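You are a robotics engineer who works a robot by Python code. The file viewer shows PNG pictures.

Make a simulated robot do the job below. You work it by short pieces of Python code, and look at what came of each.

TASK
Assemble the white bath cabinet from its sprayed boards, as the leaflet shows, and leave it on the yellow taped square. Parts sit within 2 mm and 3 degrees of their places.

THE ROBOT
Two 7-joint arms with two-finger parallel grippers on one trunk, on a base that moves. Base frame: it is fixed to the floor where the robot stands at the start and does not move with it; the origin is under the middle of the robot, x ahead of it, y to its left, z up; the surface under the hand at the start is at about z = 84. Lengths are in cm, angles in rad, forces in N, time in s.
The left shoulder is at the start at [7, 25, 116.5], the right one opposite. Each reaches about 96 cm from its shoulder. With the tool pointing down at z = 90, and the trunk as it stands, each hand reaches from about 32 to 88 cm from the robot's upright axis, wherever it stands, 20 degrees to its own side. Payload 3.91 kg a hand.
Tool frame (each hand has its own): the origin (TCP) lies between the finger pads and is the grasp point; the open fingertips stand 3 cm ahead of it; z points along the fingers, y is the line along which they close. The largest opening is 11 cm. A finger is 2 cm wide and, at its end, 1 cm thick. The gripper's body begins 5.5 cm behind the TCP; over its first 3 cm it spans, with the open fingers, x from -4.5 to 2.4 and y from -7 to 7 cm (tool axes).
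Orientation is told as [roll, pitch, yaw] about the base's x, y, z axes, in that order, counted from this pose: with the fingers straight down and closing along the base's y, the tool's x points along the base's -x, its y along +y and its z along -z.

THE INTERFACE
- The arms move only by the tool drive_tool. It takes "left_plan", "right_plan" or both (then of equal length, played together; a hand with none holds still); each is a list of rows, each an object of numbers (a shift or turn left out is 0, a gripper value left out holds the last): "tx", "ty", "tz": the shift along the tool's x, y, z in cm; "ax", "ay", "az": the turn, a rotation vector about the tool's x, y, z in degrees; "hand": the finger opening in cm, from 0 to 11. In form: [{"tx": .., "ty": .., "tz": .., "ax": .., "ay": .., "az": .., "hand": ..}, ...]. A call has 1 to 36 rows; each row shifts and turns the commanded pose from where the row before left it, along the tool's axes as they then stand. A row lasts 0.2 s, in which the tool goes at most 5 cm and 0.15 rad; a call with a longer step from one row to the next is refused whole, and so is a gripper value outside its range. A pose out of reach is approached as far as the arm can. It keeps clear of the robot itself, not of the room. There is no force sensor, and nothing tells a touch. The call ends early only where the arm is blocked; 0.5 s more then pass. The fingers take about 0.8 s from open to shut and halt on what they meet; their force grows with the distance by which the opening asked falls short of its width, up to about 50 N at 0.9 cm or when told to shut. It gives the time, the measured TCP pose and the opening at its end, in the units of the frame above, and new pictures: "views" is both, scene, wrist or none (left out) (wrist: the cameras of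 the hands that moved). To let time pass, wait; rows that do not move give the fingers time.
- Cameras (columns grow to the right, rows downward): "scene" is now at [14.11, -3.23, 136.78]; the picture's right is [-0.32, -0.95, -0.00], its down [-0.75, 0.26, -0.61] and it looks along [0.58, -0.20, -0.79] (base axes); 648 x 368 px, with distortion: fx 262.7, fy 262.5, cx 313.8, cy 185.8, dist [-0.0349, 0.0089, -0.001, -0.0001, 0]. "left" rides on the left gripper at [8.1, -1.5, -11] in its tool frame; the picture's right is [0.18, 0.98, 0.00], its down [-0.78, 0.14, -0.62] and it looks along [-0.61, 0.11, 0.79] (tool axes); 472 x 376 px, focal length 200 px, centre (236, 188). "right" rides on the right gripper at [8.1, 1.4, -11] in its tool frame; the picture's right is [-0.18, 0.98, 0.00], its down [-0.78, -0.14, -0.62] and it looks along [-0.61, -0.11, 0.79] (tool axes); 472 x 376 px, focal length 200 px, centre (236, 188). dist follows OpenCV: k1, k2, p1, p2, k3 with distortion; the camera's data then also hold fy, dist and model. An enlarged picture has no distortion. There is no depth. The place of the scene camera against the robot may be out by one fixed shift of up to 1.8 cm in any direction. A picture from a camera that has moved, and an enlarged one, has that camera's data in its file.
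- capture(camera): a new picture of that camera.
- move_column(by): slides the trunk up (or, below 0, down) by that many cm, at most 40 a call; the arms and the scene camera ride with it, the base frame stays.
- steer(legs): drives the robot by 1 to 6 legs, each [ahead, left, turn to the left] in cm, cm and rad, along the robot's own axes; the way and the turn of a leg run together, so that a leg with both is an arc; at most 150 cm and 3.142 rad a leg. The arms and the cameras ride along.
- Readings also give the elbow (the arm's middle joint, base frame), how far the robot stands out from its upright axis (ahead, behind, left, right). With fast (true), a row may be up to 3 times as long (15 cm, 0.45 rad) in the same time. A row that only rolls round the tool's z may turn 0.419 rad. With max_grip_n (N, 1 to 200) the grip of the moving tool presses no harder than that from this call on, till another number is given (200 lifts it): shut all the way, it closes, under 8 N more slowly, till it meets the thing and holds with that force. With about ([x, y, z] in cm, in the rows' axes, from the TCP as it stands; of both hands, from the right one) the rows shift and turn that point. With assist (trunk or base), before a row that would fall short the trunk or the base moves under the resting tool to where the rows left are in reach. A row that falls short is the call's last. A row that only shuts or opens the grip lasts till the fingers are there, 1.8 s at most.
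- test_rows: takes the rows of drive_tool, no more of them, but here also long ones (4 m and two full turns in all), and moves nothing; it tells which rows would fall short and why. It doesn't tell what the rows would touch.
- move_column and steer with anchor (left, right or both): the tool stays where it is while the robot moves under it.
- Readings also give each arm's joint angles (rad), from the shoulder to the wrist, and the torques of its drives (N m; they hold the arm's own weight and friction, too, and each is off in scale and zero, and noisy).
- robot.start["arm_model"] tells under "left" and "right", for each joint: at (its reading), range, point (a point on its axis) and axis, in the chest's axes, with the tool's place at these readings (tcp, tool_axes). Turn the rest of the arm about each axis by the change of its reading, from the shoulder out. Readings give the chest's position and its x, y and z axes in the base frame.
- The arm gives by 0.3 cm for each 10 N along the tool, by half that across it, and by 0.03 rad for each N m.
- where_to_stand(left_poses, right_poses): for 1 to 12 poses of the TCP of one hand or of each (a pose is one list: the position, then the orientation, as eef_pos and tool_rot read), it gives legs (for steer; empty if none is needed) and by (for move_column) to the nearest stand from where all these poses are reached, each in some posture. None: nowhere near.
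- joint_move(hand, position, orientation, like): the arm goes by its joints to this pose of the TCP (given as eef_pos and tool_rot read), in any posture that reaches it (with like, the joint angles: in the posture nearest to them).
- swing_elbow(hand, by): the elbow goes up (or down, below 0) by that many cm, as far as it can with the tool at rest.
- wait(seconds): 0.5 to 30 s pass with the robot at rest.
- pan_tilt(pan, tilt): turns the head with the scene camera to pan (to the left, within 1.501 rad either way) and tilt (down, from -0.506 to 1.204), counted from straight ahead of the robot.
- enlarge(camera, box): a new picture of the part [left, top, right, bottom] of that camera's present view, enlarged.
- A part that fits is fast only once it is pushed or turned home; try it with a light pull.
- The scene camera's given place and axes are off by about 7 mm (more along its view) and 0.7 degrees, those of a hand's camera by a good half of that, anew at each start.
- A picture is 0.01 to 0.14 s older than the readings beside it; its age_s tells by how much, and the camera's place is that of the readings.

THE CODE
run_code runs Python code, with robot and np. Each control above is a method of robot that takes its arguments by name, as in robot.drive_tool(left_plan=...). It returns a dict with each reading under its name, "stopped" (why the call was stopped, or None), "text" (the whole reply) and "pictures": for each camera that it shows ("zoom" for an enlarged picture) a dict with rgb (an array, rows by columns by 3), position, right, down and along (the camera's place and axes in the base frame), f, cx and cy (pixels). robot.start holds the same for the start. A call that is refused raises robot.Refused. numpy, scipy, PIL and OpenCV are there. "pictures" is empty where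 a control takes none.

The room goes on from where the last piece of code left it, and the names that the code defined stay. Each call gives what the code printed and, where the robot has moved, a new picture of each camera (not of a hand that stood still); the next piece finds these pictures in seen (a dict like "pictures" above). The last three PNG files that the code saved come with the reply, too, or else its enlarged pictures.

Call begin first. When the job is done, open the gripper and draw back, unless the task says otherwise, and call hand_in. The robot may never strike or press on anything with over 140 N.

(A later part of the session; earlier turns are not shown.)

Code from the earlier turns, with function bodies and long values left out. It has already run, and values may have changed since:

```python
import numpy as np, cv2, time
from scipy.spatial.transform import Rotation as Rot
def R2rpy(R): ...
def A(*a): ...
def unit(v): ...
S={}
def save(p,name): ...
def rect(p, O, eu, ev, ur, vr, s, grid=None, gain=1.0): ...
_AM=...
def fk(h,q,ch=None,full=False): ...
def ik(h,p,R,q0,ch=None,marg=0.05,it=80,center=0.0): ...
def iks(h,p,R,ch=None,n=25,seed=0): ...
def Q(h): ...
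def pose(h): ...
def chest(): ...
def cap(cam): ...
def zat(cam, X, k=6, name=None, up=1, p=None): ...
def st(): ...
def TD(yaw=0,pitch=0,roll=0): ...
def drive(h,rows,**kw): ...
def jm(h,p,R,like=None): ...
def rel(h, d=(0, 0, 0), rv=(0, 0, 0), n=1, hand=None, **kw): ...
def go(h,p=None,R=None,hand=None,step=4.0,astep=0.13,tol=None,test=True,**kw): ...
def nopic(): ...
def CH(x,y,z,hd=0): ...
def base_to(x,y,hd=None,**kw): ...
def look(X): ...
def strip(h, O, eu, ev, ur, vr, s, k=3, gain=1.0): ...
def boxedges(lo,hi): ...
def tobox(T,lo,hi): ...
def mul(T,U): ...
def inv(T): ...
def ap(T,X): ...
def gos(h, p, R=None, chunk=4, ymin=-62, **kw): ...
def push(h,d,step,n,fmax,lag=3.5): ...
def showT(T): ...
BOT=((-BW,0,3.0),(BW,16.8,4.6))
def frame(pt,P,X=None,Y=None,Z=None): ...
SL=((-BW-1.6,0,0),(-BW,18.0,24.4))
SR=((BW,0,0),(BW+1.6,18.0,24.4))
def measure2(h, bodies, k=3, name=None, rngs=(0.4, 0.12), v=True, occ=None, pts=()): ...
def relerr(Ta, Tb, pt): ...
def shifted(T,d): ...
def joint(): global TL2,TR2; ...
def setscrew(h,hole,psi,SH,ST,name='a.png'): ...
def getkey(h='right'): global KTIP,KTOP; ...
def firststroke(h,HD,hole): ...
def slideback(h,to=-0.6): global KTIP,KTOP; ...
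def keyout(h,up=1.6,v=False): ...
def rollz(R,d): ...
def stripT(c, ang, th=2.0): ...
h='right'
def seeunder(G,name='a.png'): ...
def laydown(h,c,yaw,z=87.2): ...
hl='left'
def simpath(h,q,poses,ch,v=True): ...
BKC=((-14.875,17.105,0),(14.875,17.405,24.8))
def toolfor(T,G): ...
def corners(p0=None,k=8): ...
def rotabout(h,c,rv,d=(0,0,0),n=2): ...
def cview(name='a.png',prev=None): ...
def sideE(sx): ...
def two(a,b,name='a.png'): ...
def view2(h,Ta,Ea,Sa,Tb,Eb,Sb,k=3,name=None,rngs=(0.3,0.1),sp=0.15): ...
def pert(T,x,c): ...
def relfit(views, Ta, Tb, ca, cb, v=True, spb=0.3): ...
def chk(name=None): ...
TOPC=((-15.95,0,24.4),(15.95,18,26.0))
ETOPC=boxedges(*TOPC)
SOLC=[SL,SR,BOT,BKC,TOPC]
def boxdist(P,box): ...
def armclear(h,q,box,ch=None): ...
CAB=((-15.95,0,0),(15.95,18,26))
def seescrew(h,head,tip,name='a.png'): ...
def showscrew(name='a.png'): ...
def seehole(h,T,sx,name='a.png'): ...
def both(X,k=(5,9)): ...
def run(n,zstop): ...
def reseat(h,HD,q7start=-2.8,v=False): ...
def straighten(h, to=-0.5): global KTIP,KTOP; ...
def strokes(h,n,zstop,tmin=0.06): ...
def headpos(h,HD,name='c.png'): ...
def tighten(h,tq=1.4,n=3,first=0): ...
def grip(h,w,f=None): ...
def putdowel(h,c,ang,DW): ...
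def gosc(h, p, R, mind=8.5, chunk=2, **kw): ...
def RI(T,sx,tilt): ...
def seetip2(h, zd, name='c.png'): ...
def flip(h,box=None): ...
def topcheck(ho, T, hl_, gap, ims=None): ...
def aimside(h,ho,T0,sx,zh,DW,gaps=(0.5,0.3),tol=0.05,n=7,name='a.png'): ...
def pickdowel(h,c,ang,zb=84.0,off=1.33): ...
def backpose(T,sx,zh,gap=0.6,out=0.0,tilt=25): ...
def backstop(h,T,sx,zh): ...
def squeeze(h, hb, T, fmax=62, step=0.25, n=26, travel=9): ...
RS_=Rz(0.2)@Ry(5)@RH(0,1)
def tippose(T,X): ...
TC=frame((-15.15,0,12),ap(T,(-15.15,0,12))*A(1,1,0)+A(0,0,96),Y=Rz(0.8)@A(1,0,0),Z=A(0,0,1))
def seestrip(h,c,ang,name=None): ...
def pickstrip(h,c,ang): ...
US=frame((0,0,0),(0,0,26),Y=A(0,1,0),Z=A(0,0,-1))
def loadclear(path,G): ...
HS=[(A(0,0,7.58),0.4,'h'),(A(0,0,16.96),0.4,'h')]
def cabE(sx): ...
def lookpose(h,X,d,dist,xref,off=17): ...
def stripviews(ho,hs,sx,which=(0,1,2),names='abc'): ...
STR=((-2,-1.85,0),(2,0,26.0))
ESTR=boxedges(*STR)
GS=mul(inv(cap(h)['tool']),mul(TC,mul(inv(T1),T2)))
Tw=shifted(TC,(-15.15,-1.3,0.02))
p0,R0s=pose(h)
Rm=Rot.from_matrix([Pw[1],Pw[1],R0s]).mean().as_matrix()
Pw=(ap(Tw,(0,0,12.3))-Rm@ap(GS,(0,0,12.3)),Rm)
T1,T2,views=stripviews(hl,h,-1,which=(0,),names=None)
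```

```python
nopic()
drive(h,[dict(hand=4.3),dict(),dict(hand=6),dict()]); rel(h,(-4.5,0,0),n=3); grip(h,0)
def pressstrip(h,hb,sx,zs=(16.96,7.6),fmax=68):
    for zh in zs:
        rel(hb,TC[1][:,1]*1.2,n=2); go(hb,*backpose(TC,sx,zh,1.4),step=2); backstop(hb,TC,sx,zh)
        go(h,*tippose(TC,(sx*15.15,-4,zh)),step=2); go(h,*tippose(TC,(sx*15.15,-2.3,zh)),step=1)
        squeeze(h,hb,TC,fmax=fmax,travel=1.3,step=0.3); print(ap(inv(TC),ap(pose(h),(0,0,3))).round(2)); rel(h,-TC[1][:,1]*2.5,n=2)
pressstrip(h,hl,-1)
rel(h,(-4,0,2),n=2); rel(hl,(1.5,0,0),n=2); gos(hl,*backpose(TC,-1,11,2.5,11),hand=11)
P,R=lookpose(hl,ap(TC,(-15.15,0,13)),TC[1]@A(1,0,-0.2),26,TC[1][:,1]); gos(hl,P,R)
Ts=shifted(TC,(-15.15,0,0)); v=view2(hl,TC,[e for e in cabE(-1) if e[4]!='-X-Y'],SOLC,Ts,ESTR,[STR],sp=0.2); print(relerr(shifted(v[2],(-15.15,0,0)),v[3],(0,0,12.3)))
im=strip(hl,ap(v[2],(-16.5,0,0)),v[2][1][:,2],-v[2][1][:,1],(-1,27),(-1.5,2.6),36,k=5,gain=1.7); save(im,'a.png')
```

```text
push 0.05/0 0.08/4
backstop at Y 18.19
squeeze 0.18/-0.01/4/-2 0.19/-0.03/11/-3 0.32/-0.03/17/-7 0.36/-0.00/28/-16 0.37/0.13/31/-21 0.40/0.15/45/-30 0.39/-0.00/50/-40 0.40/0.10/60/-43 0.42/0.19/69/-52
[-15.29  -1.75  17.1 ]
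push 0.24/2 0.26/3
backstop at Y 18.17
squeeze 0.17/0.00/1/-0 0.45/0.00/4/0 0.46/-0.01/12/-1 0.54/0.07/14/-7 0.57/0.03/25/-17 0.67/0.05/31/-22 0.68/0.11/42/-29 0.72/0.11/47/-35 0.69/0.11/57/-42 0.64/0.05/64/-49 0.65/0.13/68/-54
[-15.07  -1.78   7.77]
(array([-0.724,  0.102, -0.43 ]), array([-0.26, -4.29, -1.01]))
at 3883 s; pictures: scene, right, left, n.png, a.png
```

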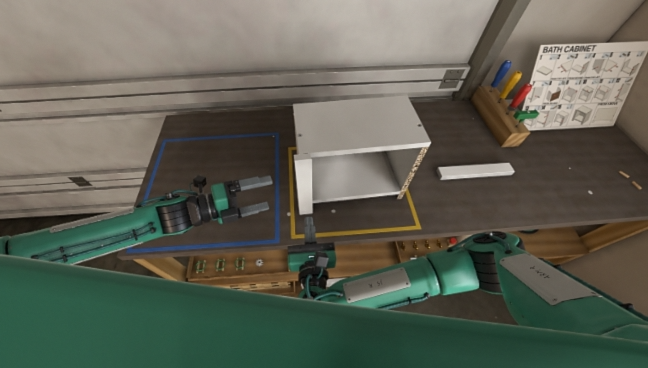

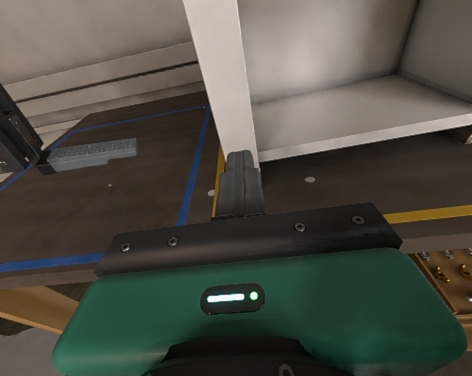

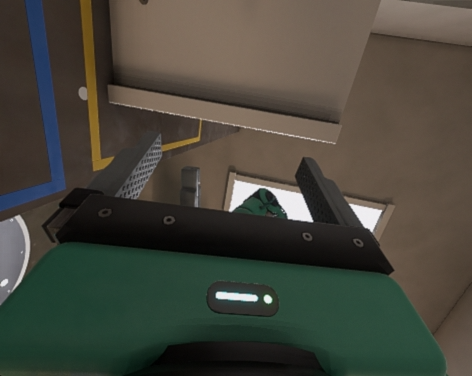

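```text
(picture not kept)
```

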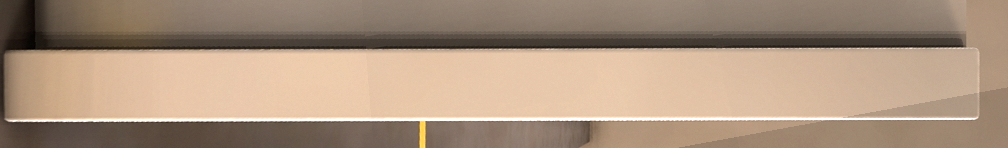

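```python
nopic()
STL=((-17.15,-1.85,0),(-13.15,0,26)); SOLC=[SL,SR,BOT,BKC,TOPC,STL]
gos(hl,ap(TC,(-32,0,36)),TD(180)); P,R=lookpose(hl,ap(TC,(-8,6,26)),TC[1]@A(0.1,-0.1,-1),32,TC[1][:,1]); gos(hl,P,R)
(T,),p=measure2(hl,[(shifted(TC,(-0.7,0,0)),[e for e in ETOPC if '+Z' in e[4]],SOLC,0.5,1.0)],rngs=(0.9,0.3,0.1),name='b.png'); showT(T)
def level(T): return frame((0,9,26),ap(T,(0,9,26))*A(1,1,0)+A(0,0,110),Y=unit(T[1][:,1]*A(1,1,0)),Z=A(0,0,1))
TC=level(T); showT(TC)
P,R=lookpose(hl,ap(TC,(-15.15,0,26)),TC[1]@A(0.15,0,-1),22,TC[1][:,1]); gos(hl,P,R)
z=zat(hl,ap(TC,(-15.15,-0.5,26)),6); i1=rect(z,ap(TC,(-15.15,0,26)),TC[1][:,0],-TC[1][:,1],(-3,3),(-1.5,2.5),100,None,1.3)
gos(hl,ap(TC,(-32,0,36)),TD(180)); P,R=lookpose(hl,ap(TC,(-15.95,0,13)),TC[1]@A(1,-0.3,-0.2),26,TC[1][:,1]); gos(hl,P,R)
i2=strip(hl,ap(TC,(-15.95,0,0)),TC[1][:,2],-TC[1][:,1],(-1,27),(-1.5,2.6),36,k=5,gain=1.9); save(i1,'a.png'); save(i2,'c.png')
```

```text
fit shift [0.65 0.02 0.  ] turn [-0.35 -0.08  1.52] -Y+Z:108/0.014 +Y+Z:85/0.010 -X+Z:57/0.005 +X+Z:71/0.008
o [46.02 42.22 83.98] X [ 0.041 -0.999  0.006] Y [0.999 0.041 0.001] Z [-0.001  0.006  1.   ]
o [45.98 42.38 84.  ] X [ 0.041 -0.999  0.   ] Y [0.999 0.041 0.   ] Z [0. 0. 1.]
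at 3899 s; pictures: scene, left, b.png, a.png, c.png
```

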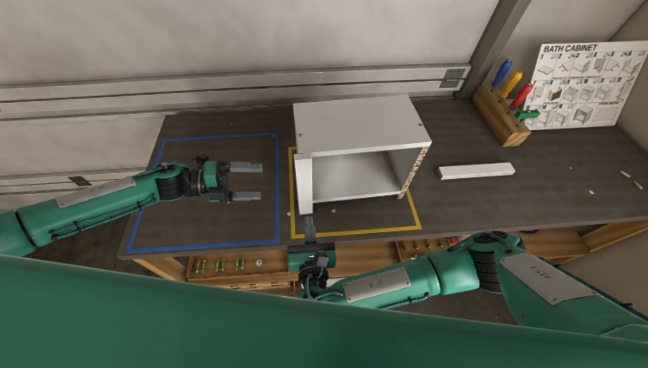

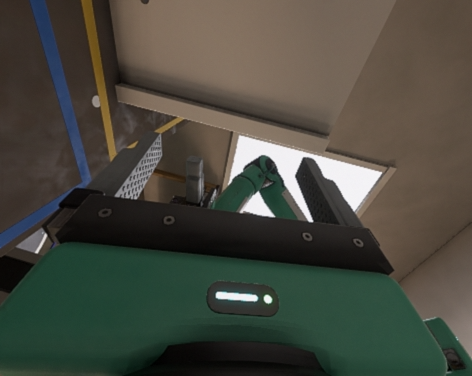

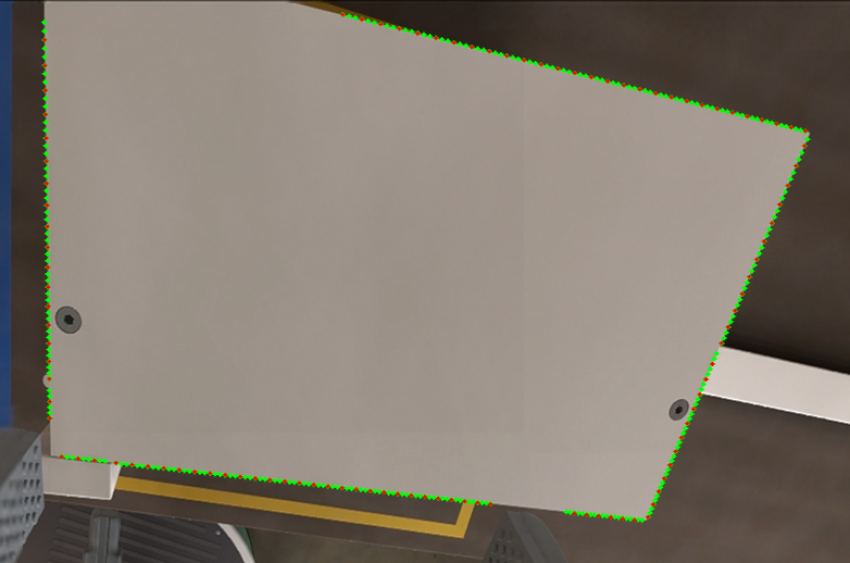

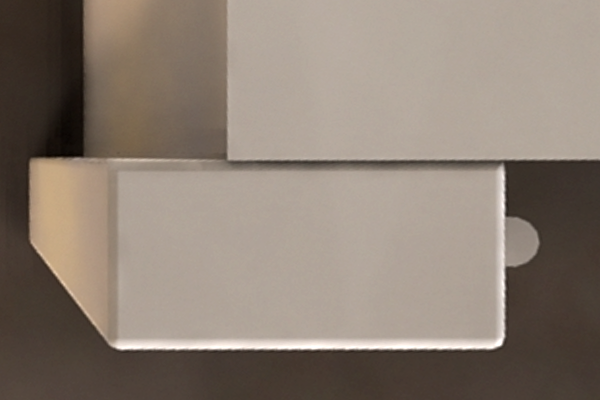

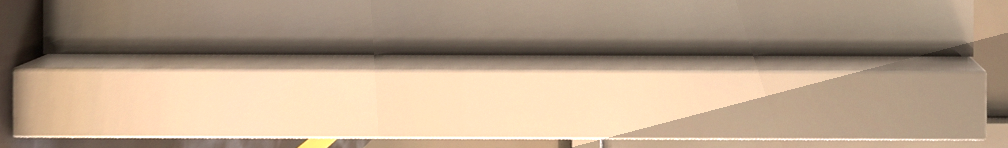

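```python
nopic()
import inspect
src=open('/workdir/runs/start0/lib.py').read()
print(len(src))
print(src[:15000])
```

```text
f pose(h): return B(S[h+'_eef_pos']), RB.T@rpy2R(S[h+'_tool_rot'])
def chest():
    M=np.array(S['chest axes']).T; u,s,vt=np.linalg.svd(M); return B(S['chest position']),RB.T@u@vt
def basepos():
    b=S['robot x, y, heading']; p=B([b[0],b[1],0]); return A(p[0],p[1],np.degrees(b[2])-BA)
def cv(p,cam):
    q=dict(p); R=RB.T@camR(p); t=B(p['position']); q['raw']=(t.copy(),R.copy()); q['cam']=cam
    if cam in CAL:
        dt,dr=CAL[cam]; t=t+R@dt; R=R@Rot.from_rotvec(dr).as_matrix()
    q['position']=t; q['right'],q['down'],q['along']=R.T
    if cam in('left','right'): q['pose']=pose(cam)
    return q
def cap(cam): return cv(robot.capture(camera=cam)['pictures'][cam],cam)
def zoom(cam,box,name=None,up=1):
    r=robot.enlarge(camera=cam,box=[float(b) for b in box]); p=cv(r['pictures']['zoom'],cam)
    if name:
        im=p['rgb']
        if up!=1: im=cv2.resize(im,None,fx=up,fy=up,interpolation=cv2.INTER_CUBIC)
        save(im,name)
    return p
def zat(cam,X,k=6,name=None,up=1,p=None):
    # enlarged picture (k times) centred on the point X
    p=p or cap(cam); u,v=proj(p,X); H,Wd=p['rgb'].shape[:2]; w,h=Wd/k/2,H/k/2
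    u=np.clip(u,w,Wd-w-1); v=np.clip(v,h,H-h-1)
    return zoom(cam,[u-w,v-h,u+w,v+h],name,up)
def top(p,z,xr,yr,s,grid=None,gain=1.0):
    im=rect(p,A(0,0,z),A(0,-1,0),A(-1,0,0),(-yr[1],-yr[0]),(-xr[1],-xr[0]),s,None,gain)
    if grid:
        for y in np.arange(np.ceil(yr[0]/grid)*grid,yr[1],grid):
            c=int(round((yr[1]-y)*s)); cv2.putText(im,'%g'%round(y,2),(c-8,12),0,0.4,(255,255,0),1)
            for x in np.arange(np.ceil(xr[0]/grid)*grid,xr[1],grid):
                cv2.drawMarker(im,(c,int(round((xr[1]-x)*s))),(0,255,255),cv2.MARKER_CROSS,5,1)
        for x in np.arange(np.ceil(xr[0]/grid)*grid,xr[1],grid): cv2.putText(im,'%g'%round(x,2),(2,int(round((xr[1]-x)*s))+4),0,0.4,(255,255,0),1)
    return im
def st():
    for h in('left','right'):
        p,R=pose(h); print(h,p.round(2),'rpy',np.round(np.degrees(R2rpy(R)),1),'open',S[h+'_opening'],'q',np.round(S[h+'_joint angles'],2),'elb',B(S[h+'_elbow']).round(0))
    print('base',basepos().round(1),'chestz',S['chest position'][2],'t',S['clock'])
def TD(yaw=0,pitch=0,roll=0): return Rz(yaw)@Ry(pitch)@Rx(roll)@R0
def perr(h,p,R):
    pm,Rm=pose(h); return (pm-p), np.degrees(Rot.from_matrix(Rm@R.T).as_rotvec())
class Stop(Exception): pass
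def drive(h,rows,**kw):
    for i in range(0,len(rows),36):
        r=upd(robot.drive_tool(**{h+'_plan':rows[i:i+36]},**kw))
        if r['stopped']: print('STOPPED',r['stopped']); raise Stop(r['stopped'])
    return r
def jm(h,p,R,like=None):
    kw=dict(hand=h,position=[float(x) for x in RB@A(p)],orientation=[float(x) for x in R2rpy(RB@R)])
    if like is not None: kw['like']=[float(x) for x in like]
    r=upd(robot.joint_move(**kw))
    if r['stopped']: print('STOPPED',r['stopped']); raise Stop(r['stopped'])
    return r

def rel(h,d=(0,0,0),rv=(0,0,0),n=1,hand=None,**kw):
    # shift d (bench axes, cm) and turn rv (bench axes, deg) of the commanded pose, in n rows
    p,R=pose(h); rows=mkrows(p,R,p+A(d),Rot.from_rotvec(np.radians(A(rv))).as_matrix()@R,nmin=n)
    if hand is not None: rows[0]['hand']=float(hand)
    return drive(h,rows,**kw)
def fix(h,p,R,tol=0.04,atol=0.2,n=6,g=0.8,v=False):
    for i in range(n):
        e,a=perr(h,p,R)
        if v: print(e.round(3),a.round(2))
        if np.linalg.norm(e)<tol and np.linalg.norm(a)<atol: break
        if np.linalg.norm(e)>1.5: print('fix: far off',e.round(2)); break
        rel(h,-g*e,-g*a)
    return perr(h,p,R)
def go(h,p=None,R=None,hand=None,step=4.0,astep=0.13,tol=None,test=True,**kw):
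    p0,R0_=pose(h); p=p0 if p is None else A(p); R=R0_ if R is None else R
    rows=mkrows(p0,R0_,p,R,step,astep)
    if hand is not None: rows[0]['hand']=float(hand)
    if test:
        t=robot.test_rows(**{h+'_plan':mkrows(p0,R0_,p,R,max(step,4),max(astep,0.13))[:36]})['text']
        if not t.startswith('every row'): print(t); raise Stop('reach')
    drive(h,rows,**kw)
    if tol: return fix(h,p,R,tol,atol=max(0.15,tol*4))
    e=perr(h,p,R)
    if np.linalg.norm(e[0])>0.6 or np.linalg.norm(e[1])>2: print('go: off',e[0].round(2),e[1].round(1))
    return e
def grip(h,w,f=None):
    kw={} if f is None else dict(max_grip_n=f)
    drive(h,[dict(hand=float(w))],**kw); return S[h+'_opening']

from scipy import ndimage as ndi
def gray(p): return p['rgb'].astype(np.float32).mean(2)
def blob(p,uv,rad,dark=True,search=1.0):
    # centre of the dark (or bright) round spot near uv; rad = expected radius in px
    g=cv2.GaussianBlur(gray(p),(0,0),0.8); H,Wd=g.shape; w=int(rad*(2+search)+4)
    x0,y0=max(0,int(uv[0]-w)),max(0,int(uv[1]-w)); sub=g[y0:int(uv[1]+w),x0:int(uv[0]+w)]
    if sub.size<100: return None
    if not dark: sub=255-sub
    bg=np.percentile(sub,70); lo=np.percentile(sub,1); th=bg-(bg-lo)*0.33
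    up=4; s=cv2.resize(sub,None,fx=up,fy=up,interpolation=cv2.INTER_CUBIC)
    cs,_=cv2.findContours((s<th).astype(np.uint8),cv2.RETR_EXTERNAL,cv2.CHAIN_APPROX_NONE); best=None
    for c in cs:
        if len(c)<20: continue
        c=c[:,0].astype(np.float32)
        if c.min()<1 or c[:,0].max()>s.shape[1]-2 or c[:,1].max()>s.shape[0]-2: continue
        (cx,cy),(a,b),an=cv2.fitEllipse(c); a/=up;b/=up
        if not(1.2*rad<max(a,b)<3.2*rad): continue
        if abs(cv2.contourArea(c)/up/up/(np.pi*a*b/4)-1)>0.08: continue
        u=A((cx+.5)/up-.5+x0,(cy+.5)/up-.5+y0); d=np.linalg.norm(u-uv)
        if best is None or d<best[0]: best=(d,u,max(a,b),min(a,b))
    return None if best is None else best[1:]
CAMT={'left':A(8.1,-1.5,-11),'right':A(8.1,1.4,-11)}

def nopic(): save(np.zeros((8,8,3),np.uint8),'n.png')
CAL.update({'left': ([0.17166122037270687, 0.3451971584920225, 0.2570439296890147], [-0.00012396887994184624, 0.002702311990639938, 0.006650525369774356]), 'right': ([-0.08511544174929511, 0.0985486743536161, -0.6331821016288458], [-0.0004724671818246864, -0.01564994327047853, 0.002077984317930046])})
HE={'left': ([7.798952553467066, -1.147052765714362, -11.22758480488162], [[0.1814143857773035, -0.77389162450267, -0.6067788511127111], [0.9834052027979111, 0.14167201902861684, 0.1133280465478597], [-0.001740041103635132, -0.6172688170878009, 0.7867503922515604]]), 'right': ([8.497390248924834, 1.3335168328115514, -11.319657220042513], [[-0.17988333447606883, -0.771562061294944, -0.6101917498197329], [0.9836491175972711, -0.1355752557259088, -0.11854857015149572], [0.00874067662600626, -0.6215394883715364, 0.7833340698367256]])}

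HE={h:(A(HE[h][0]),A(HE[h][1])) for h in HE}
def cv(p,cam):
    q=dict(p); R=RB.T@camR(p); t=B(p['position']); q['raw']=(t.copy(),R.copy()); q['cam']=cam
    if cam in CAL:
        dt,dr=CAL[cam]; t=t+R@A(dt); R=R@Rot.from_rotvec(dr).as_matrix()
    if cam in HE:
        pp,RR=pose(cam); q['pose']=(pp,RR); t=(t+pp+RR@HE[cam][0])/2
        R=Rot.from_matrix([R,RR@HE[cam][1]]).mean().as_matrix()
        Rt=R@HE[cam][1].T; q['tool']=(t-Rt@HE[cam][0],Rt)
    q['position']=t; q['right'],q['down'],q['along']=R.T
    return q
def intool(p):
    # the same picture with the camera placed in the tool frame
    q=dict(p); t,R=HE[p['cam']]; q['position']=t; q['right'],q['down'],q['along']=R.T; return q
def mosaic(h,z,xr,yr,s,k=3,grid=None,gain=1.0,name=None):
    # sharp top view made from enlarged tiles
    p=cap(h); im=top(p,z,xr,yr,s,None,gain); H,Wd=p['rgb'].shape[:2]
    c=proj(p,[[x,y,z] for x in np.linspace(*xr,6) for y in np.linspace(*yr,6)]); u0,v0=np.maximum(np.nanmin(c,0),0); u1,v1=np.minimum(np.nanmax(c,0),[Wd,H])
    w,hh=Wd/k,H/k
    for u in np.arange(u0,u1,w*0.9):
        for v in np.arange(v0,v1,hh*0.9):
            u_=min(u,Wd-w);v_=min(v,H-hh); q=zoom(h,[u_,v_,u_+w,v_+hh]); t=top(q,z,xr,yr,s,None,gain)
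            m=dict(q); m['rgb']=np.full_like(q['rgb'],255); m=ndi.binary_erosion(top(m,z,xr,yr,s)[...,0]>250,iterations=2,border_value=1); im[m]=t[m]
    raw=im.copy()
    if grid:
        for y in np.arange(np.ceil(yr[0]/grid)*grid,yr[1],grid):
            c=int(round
at 3899 s; pictures: n.png
```

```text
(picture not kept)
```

```python
nopic()
import re
print(len(src))
def showdef(n):
    ms=[m.start() for m in re.finditer(r'^def '+n+r'\(',src,flags=re.M)]
    if not ms: print('--',n,'not in lib', n in globals()); return
    s=src[ms[-1]:]; m=re.search(r'\n(?=\S)',s[4:]); print(s[:m.start()+4] if m else s)
for n in ['pickdowel','seetip2','aimside','start','RI','RH','flip','backpose','backstop','tippose','squeeze']: showdef(n)
```

```text
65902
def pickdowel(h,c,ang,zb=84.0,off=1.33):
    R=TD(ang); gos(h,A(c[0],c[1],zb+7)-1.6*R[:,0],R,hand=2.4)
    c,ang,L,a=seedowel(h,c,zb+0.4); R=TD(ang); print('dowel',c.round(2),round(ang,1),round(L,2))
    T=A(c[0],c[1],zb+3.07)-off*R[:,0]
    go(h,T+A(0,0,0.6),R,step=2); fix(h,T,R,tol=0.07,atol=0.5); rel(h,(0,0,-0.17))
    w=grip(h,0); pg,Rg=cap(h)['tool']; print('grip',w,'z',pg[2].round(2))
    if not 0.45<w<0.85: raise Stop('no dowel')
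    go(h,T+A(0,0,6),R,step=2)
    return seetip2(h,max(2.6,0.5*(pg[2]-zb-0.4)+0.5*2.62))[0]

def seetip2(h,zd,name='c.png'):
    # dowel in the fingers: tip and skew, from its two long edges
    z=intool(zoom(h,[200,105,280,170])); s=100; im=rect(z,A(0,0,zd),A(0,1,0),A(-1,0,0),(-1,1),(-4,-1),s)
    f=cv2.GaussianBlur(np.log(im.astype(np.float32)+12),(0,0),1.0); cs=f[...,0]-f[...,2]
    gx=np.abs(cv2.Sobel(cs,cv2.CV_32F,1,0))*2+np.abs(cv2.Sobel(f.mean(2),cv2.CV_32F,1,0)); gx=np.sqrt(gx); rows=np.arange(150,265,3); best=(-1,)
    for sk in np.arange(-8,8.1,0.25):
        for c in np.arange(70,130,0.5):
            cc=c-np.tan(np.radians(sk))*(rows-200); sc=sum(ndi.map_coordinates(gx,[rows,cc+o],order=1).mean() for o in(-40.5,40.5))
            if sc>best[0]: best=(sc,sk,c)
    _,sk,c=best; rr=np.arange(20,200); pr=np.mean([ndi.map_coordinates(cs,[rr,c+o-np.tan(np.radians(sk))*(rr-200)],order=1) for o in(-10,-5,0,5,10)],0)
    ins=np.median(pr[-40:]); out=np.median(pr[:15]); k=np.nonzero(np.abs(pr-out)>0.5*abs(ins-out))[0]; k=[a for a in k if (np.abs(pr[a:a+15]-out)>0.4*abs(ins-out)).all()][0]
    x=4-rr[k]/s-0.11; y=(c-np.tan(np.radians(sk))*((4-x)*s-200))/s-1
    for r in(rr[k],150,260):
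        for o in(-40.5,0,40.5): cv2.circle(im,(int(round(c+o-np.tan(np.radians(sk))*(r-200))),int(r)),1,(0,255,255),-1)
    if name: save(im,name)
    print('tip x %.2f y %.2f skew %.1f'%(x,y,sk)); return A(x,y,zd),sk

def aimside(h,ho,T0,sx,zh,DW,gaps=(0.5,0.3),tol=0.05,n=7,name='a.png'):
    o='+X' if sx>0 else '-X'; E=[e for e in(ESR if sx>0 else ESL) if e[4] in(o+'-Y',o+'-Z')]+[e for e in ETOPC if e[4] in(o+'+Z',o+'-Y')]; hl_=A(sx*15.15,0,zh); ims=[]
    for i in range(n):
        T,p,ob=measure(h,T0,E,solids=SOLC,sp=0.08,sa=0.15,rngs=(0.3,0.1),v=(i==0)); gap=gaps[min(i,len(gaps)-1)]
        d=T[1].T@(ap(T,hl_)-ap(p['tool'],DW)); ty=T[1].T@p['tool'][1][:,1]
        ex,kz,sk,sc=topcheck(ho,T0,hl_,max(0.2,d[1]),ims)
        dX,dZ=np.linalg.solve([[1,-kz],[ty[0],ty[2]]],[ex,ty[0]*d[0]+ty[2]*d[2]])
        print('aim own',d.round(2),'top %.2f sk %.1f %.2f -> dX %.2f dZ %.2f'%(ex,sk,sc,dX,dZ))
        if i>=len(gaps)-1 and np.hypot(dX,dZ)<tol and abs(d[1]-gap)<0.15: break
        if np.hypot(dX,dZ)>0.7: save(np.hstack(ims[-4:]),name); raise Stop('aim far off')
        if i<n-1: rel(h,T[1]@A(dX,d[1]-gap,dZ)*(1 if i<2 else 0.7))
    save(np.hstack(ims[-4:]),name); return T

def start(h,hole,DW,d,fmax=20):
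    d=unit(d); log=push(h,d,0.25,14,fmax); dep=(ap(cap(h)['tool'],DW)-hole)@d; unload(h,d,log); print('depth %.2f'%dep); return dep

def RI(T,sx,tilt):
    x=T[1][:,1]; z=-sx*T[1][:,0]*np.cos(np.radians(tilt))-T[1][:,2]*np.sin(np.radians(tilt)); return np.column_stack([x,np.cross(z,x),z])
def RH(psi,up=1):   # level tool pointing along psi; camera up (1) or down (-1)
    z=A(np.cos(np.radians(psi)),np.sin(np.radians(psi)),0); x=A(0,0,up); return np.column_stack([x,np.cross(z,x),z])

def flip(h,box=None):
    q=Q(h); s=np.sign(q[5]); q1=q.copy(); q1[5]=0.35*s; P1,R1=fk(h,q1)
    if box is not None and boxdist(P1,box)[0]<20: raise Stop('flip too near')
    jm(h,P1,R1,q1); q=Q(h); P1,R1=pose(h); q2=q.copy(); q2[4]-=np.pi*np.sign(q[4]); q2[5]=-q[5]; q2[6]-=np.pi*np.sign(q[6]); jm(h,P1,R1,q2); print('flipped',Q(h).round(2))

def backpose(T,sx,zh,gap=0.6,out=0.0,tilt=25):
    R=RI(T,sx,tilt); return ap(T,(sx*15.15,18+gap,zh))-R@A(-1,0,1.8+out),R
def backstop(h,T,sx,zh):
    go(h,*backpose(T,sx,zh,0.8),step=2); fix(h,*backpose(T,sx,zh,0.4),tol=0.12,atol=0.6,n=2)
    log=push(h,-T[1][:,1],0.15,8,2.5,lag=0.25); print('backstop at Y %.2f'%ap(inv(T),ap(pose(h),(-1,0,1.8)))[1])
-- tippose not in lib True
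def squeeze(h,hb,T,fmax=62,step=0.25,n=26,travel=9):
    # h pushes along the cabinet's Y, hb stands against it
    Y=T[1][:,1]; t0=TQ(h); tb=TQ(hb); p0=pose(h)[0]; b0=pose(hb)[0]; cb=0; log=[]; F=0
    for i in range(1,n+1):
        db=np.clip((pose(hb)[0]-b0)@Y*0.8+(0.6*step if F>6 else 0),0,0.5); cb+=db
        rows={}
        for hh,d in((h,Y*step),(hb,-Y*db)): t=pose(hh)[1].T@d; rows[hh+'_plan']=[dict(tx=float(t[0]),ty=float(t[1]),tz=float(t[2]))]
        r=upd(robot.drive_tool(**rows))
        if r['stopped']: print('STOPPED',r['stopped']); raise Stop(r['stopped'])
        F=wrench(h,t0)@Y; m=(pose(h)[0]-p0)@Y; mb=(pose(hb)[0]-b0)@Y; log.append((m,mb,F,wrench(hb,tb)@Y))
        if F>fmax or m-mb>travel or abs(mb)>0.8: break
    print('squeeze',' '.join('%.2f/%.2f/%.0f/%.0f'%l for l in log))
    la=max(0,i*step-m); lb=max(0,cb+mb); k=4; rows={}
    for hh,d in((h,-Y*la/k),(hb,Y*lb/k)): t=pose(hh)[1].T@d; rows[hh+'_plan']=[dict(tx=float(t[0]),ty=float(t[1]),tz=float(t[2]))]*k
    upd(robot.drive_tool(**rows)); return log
at 3899 s; pictures: n.png
```

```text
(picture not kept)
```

```python
nopic()
for n in ['seestrip','pickstrip','stripviews','pressstrip','loadclear','simpath','armclear','push','unload','wrench','base_to','col_to','gos','gosc','level','measure2','cabE','look','grip','toolfor','shifted']: showdef(n)
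```

```text
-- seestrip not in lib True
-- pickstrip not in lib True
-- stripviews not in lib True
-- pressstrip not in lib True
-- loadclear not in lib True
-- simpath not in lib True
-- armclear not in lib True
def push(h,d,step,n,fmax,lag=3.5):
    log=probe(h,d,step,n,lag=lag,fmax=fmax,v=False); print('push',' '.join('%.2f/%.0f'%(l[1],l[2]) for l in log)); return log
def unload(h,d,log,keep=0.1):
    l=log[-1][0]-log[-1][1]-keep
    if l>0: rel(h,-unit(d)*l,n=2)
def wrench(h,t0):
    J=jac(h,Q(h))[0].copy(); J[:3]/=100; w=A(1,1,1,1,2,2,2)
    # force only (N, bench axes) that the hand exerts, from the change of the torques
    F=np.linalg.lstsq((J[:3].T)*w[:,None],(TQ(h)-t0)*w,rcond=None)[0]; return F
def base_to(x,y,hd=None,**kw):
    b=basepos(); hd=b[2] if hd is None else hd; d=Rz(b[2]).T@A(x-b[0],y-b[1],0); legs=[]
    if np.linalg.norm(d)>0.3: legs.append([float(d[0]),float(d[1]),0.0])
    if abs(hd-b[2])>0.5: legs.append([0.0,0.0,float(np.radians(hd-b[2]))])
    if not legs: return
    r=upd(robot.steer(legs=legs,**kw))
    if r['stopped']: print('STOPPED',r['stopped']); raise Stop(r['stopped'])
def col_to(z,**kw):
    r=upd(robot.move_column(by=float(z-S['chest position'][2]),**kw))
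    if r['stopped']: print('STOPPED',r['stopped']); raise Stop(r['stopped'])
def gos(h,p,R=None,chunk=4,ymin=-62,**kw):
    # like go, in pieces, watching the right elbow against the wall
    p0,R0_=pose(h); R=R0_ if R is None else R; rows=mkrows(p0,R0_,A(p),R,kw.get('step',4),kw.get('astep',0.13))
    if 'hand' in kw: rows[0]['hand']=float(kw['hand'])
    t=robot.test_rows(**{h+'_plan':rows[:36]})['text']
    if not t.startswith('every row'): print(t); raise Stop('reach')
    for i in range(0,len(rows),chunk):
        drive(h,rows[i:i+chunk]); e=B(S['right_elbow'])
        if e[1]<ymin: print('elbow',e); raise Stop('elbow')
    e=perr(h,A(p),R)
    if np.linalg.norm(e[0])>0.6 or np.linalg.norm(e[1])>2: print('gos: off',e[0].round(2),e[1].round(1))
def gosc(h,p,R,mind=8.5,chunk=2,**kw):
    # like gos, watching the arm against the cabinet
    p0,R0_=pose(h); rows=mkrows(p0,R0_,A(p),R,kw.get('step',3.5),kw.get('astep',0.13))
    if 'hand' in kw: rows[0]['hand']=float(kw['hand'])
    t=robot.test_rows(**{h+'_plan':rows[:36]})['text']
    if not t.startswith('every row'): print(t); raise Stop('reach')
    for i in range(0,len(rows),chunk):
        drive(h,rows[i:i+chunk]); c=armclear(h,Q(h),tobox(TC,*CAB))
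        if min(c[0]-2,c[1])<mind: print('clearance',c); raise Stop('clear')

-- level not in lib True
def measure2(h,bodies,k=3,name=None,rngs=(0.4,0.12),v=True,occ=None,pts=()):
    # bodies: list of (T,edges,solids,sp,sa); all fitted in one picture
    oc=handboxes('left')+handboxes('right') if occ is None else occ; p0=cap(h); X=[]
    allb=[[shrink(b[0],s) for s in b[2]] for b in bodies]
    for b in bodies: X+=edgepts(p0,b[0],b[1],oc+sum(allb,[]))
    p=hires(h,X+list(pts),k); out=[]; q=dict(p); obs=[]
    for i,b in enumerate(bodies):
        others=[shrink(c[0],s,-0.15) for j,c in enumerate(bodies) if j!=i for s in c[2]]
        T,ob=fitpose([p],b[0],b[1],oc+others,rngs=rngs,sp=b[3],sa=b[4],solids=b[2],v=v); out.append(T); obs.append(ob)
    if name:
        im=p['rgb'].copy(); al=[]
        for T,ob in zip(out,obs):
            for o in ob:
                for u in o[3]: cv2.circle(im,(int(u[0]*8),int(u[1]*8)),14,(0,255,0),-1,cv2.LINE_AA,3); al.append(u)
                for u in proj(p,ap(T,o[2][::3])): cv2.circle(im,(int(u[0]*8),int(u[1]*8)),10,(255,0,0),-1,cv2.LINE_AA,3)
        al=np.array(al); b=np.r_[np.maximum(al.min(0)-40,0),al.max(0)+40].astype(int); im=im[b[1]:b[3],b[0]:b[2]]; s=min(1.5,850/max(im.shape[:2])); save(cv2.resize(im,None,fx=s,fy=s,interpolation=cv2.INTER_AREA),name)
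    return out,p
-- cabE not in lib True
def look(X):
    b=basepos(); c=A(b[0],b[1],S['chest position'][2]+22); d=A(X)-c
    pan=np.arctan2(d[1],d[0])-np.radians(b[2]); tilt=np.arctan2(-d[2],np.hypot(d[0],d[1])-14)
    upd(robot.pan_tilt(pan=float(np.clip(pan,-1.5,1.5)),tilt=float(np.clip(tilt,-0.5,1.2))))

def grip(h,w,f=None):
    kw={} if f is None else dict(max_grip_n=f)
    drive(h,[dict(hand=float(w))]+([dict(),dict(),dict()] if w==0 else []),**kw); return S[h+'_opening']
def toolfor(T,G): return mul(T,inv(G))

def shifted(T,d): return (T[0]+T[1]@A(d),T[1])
at 3899 s; pictures: n.png
```

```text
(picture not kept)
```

```python
nopic()
import dis
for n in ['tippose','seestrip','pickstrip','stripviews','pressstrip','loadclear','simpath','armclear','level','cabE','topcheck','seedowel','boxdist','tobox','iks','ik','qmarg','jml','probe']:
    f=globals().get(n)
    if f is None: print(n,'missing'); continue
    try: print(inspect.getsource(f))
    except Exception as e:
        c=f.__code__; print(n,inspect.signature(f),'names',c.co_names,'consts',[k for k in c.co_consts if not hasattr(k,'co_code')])
st(); print(TC[0].round(2),R2rpy(TC[1]@np.eye(3)) if False else TC[1].round(3)); print(RS_.round(2)); print(CAB, US, HS)
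```

```text
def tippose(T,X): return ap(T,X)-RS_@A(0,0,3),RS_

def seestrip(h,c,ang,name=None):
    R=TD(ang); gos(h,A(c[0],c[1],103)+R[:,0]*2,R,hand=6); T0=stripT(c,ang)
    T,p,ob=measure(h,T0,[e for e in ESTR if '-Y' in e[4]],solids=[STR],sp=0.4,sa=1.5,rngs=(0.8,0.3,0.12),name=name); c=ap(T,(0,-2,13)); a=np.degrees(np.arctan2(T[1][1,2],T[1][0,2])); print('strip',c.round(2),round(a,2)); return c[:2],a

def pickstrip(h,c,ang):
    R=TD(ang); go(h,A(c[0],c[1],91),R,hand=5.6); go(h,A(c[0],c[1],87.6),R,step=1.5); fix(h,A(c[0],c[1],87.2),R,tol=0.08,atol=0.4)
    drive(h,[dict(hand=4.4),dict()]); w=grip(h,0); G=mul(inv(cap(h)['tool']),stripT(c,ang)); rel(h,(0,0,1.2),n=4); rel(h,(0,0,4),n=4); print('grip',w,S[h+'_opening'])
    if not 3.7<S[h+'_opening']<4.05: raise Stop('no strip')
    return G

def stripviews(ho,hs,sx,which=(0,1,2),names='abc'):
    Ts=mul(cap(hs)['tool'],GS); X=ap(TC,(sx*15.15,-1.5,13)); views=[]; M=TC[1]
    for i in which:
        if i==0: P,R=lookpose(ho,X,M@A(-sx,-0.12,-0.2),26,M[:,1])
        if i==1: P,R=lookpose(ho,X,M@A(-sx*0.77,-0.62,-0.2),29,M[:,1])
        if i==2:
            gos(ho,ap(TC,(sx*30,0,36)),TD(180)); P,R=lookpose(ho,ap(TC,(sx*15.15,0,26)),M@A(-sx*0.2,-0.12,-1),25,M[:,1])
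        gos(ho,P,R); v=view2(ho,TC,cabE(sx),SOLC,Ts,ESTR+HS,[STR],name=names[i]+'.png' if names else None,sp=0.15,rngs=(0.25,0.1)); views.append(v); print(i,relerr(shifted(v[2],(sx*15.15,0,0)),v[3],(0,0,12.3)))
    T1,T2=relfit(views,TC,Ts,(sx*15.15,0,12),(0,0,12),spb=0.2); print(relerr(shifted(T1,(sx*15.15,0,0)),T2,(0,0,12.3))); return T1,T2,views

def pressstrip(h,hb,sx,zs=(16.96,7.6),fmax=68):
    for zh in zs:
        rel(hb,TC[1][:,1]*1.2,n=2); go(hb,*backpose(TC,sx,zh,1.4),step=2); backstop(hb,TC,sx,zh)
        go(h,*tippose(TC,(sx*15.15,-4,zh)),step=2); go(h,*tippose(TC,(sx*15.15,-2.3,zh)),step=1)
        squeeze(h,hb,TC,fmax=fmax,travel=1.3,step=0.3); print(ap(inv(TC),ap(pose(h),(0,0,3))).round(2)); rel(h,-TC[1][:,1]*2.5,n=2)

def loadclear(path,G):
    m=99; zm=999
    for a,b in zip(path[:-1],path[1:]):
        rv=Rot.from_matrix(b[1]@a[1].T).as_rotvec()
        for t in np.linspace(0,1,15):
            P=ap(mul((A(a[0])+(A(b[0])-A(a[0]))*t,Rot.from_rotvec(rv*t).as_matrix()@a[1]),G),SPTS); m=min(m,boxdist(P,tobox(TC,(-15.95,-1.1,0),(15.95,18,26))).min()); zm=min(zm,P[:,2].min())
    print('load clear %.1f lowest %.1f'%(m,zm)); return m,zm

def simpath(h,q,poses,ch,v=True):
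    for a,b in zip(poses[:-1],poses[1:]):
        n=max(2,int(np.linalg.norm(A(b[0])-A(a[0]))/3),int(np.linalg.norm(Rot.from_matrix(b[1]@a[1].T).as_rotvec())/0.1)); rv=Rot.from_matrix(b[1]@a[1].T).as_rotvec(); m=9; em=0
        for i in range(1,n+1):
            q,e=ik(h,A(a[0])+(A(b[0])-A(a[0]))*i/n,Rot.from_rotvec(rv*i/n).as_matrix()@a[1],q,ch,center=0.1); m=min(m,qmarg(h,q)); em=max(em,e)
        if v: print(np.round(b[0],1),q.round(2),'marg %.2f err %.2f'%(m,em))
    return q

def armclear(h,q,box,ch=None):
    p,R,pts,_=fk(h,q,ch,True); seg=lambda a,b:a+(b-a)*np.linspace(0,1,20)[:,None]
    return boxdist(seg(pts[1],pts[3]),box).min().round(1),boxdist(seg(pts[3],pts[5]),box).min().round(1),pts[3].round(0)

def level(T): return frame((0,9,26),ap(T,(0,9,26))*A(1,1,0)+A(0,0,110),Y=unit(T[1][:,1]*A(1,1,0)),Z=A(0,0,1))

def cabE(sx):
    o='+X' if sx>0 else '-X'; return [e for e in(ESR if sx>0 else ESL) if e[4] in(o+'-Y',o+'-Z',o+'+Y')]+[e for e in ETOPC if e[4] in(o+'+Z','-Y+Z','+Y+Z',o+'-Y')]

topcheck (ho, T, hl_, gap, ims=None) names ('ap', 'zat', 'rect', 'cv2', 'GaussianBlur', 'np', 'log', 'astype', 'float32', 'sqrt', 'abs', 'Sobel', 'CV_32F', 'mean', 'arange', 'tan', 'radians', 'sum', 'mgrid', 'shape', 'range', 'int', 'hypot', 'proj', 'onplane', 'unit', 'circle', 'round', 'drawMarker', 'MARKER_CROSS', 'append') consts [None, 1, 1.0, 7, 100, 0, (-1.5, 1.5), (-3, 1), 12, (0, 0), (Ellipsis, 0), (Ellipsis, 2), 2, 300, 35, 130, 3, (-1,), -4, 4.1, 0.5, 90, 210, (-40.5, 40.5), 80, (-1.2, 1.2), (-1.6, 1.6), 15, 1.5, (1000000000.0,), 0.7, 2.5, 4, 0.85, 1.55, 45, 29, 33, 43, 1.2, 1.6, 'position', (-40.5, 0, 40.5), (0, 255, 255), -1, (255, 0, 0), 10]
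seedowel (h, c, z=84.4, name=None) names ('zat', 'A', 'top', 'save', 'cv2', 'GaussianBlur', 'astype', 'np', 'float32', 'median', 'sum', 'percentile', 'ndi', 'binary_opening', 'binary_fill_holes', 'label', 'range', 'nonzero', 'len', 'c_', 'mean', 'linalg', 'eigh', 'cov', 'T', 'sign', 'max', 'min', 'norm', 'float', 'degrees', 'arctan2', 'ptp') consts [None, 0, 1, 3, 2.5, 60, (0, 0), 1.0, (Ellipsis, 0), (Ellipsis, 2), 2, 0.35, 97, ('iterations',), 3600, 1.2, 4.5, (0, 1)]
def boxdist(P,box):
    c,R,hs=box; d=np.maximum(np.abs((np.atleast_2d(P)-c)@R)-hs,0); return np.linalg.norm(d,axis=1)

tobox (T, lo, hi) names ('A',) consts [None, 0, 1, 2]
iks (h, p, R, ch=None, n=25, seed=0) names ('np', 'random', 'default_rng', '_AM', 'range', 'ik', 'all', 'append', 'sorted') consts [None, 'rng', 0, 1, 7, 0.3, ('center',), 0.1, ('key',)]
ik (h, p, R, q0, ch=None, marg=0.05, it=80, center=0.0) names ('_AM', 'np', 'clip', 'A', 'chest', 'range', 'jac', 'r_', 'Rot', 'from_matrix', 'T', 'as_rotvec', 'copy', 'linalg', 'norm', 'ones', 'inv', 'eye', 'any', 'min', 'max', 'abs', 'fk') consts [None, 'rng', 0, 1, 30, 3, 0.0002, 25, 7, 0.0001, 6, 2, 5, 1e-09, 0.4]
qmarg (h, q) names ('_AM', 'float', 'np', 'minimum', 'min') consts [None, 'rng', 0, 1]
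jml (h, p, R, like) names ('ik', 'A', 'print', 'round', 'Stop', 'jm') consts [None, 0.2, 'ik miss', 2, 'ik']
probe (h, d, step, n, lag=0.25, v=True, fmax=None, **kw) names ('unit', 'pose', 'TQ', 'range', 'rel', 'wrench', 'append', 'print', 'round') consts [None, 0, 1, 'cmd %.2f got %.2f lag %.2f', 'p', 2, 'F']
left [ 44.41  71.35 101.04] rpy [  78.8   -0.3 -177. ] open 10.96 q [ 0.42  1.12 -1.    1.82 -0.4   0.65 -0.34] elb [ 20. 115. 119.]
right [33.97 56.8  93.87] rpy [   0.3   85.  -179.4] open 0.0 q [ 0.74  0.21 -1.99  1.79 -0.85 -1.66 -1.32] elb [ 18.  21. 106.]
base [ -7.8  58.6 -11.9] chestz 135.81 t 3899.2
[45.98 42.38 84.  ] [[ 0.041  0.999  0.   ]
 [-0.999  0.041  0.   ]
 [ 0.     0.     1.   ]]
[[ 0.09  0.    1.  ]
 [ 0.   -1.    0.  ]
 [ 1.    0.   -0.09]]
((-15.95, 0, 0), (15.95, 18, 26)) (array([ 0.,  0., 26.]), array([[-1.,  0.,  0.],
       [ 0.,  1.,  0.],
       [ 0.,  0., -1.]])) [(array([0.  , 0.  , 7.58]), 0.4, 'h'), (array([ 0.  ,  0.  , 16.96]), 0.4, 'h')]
at 3899 s; pictures: n.png
```

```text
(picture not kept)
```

```python
nopic()
gos(hl,A(40,78,122),TD(175)); gos(hl,A(42,80,132),TD(90))
gos(h,A(34,42,104),TD(178,65)); gos(h,A(34,26,112),TD(150,25)); gos(h,A(38,20,122),TD(80))
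st()
look(A(50,30,90)); p=cap('scene'); save(p['rgb'],'a.png')
```

```text
left [ 42.03  79.92 131.93] rpy [-0.1  0.1 90.1] open 10.96 q [ 1.68  1.13 -1.25  2.14 -1.3   1.89 -0.3 ] elb [ 29. 113. 139.]
right [ 37.9   20.1  122.15] rpy [-0.3  0.2 80. ] open 0.0 q [ 1.36  0.97 -1.17  1.98  1.54 -1.83 -0.62] elb [ 11.  -3. 132.]
base [ -7.8  58.6 -11.9] chestz 136.08 t 3915.2
at 3916 s; pictures: scene, right, left, n.png, a.png
```

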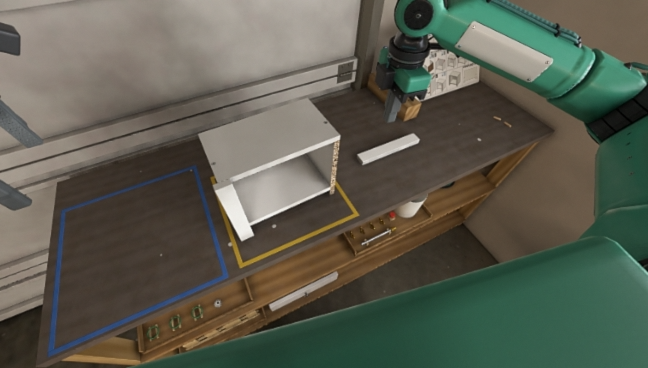

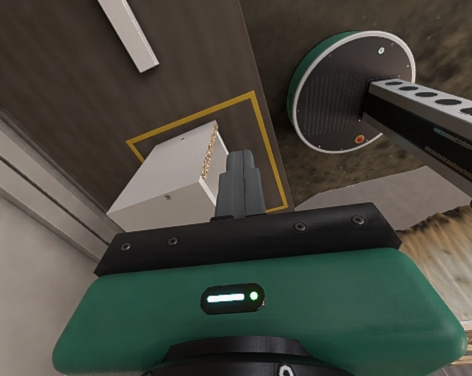

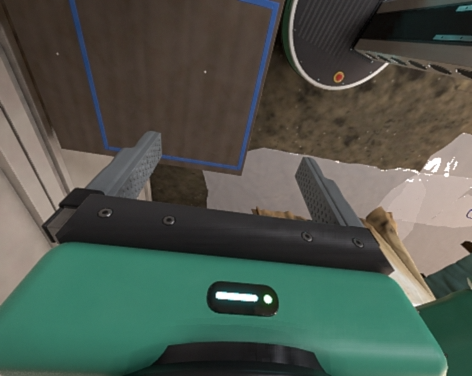

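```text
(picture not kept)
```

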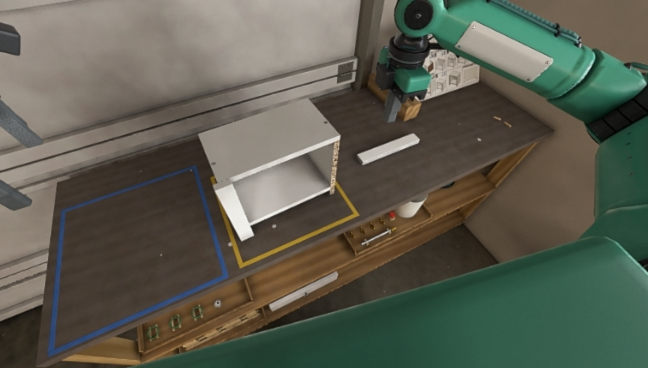

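```python
nopic()
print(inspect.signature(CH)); print(_AM['right']['rng'].round(2)); print(_AM['left']['rng'].round(2))
ch=CH(-7,34.5,0,140)
for zh in (7.6,16.96):
    R=RI(TC,1,26); P=ap(TC,(15.15,-0.8,zh))-R@A(-2.8,0,2.62)
    print(zh,P.round(1))
    for s in iks(h,P,R,ch)[:6]: print('  ',np.round(s if not isinstance(s,tuple) else s[-1],2) if not isinstance(s,tuple) else [np.round(x,2) for x in s])
ch2=CH(-1,10,-10,133)
for c,a in (((49.72,-55.03),30),((44.99,-55.82),9.9)):
    print(c)
    for s in iks(h,A(c[0],c[1],87),TD(a),ch2)[:6]: print('  ',np.round(s,2) if not isinstance(s,tuple) else [np.round(x,2) for x in s])
```

```text
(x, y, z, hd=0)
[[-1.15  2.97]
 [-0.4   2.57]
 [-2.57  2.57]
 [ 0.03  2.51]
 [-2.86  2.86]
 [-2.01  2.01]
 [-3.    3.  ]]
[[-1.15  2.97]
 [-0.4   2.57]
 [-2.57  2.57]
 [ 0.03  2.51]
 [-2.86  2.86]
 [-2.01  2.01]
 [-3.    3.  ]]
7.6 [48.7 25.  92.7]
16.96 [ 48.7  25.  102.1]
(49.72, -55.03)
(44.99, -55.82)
at 3916 s; pictures: n.png
```

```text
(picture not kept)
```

```python
nopic()
ch=CH(-7,34.5,140,0); print(ch[0], chest()[0])
def show(L,n=6):
    for s in L[:n]: print('  ',np.round(s,2) if not isinstance(s,tuple) else [np.round(x,2) for x in s])
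for zh in (7.6,16.96):
    R=RI(TC,1,26); P=ap(TC,(15.15,-0.8,zh))-R@A(-2.8,0,2.62)
    print(zh,P.round(1)); show(iks(h,P,R,ch),8)
ch2=CH(-1,10,133,-10)
for c,a in (((49.72,-55.03),30),((44.99,-55.82),9.9)):
    print(c); show(iks(h,A(c[0],c[1],87),TD(a),ch2),8)
```

```text
[ -7.   34.5 140. ] [ -7.59661616  58.75251078 136.08      ]
7.6 [48.7 25.  92.7]
   [ 0.72  0.64 -1.26  1.32 -0.89  0.84 -0.11]
   [ 1.1   0.63 -1.9   1.32 -0.19  0.67 -0.51]
   [ 0.31  0.28 -0.35  1.32 -1.67  1.37  0.07]
   [ 0.27 -0.02  0.08  1.32 -2.07  1.68 -0.03]
   [ 1.39  0.45 -2.48  1.32 -2.53 -0.74  2.12]
16.96 [ 48.7  25.  102.1]
   [ 0.86  0.75 -1.32  1.54 -0.89  0.79  0.09]
   [ 1.24  0.74 -1.89  1.54 -0.3   0.62 -0.3 ]
   [ 0.36  0.37 -0.39  1.54 -1.61  1.37  0.3 ]
   [ 0.38  0.42 -0.46  1.54  1.59 -1.31 -2.84]
   [ 0.32 -0.19  0.26  1.54 -2.24  1.94  0.09]
   [ 1.61  0.52 -2.52  1.54 -2.54 -0.68  2.2 ]
(49.72, -55.03)
   [ 1.16  0.98 -1.68  1.07  1.58 -1.08 -0.59]
   [ 0.63  0.82 -0.59  1.07  0.97 -1.45 -0.71]
   [ 0.66  0.85 -0.68  1.07 -2.11  1.42  2.45]
   [ 1.18  0.97 -1.71  1.07 -1.54  1.07  2.55]
   [ 1.2  -0.04  1.75  1.07 -1.33 -1.24 -1.8 ]
   [ 1.18 -0.05  1.71  1.07  1.85  1.26  1.35]
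(44.99, -55.82)
   [ 1.18  1.09 -1.75  1.22  1.58 -1.02 -0.2 ]
   [ 0.48  0.9  -0.5   1.22  0.99 -1.46 -0.34]
   [ 1.21 -0.06  1.79  1.22 -1.3  -1.24 -1.6 ]
   [ 1.19 -0.06  1.77  1.22  1.86  1.25  1.55]
   [ 0.45  0.86 -0.4   1.22 -2.21  1.5   2.78]
   [1.57 0.16 2.43 1.22 1.19 0.78 1.57]
   [ 1.19  1.09 -1.76  1.22 -1.56  1.02  2.94]
at 3916 s; pictures: n.png
```

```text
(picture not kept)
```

```python
nopic()
go(h,A(38,20,128),TD(80))
base_to(-3,14,-10); st()
q=Q(h); q1=q.copy(); q1[5]=-0.35; print(fk(h,q1)[0].round(1))
print(boxdist(fk(h,q1)[0],tobox(TC,*CAB)), pose(hl)[0])
```

```text
left [ 46.31  37.08 132.07] rpy [-0.1  0.1 91.9] open 10.96 q [ 1.7   1.13 -1.25  2.14 -1.29  1.9  -0.3 ] elb [ 33.  70. 138.]
right [ 44.27 -23.06 128.09] rpy [ 0.3  0.  81.9] open 0.0 q [ 1.6   0.97 -1.28  1.93  1.7  -1.85 -0.62] elb [ 18. -47. 137.]
base [ -3.2  14.2 -10.1] chestz 135.51 t 3921.0
[ 57.2  -8.9 146. ]
[50.74066078] [ 46.31343227  37.07875525 132.07      ]
at 3921 s; pictures: scene, right, left, n.png
```

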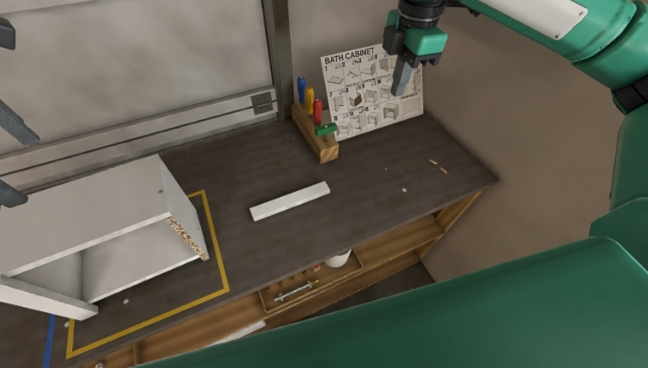

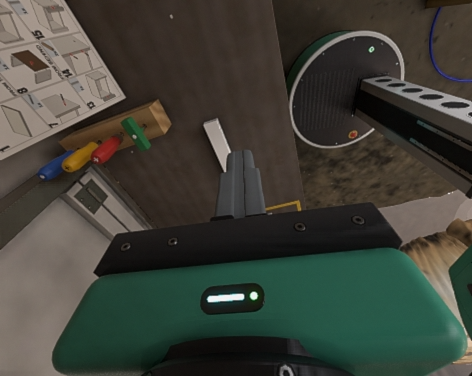

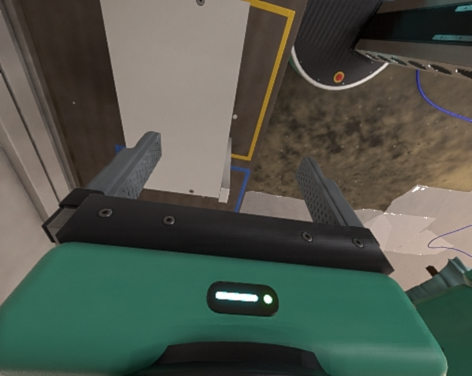

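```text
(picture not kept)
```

```python
nopic()
flip(h,tobox(TC,*CAB))
P=A(44,-25,126); q,e=ik(h,P,TD(170),A(1.5,0.97,-1.28,1.93,-1.44,1.8,0.9),center=0.1); print(q.round(2),e)
jm(h,P,TD(170),q); st()
path=[pose(h),(A(45,-50,105),TD(190)),(A(45,-55.8,87),TD(190))]
simpath(h,Q(h),path,CH(-1,10,133,-10))
```

```text
flipped [ 1.94  0.99 -1.71  1.94 -1.12  0.16  2.31]
[ 1.75  1.04 -1.54  1.92 -1.42  1.71  0.9 ] 6.789682006678958e-08
left [ 46.3   37.06 132.08] rpy [-0.1  0.1 91.9] open 10.96 q [ 1.7   1.13 -1.25  2.14 -1.29  1.9  -0.3 ] elb [ 33.  69. 139.]
right [ 44.19 -24.93 126.1 ] rpy [-3.0e-01 -1.0e-01  1.7e+02] open 0.0 q [ 1.78  1.04 -1.58  1.94 -1.41  1.69  0.91] elb [ 15. -48. 140.]
base [ -3.2  14.2 -10.1] chestz 135.84 t 3931.3
[ 45. -50. 105.] [ 1.36  1.25 -1.54  1.6  -1.64  1.41  0.01] marg 0.36 err 0.00
[ 45.  -55.8  87. ] [ 0.99  1.09 -1.44  1.22 -1.69  1.12 -0.21] marg 0.65 err 0.00
at 3931 s; pictures: scene, right, n.png
```

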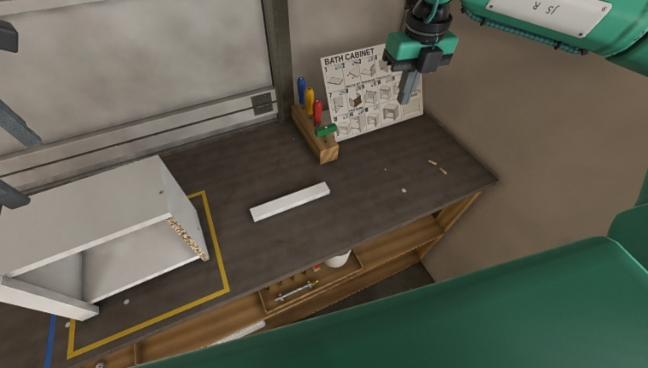

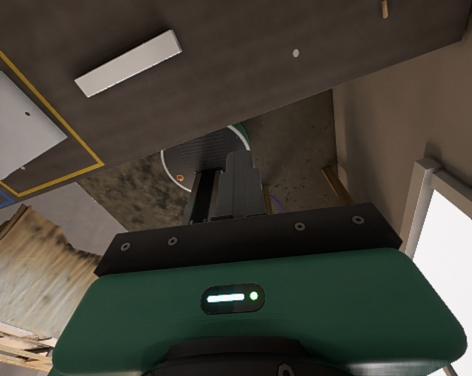

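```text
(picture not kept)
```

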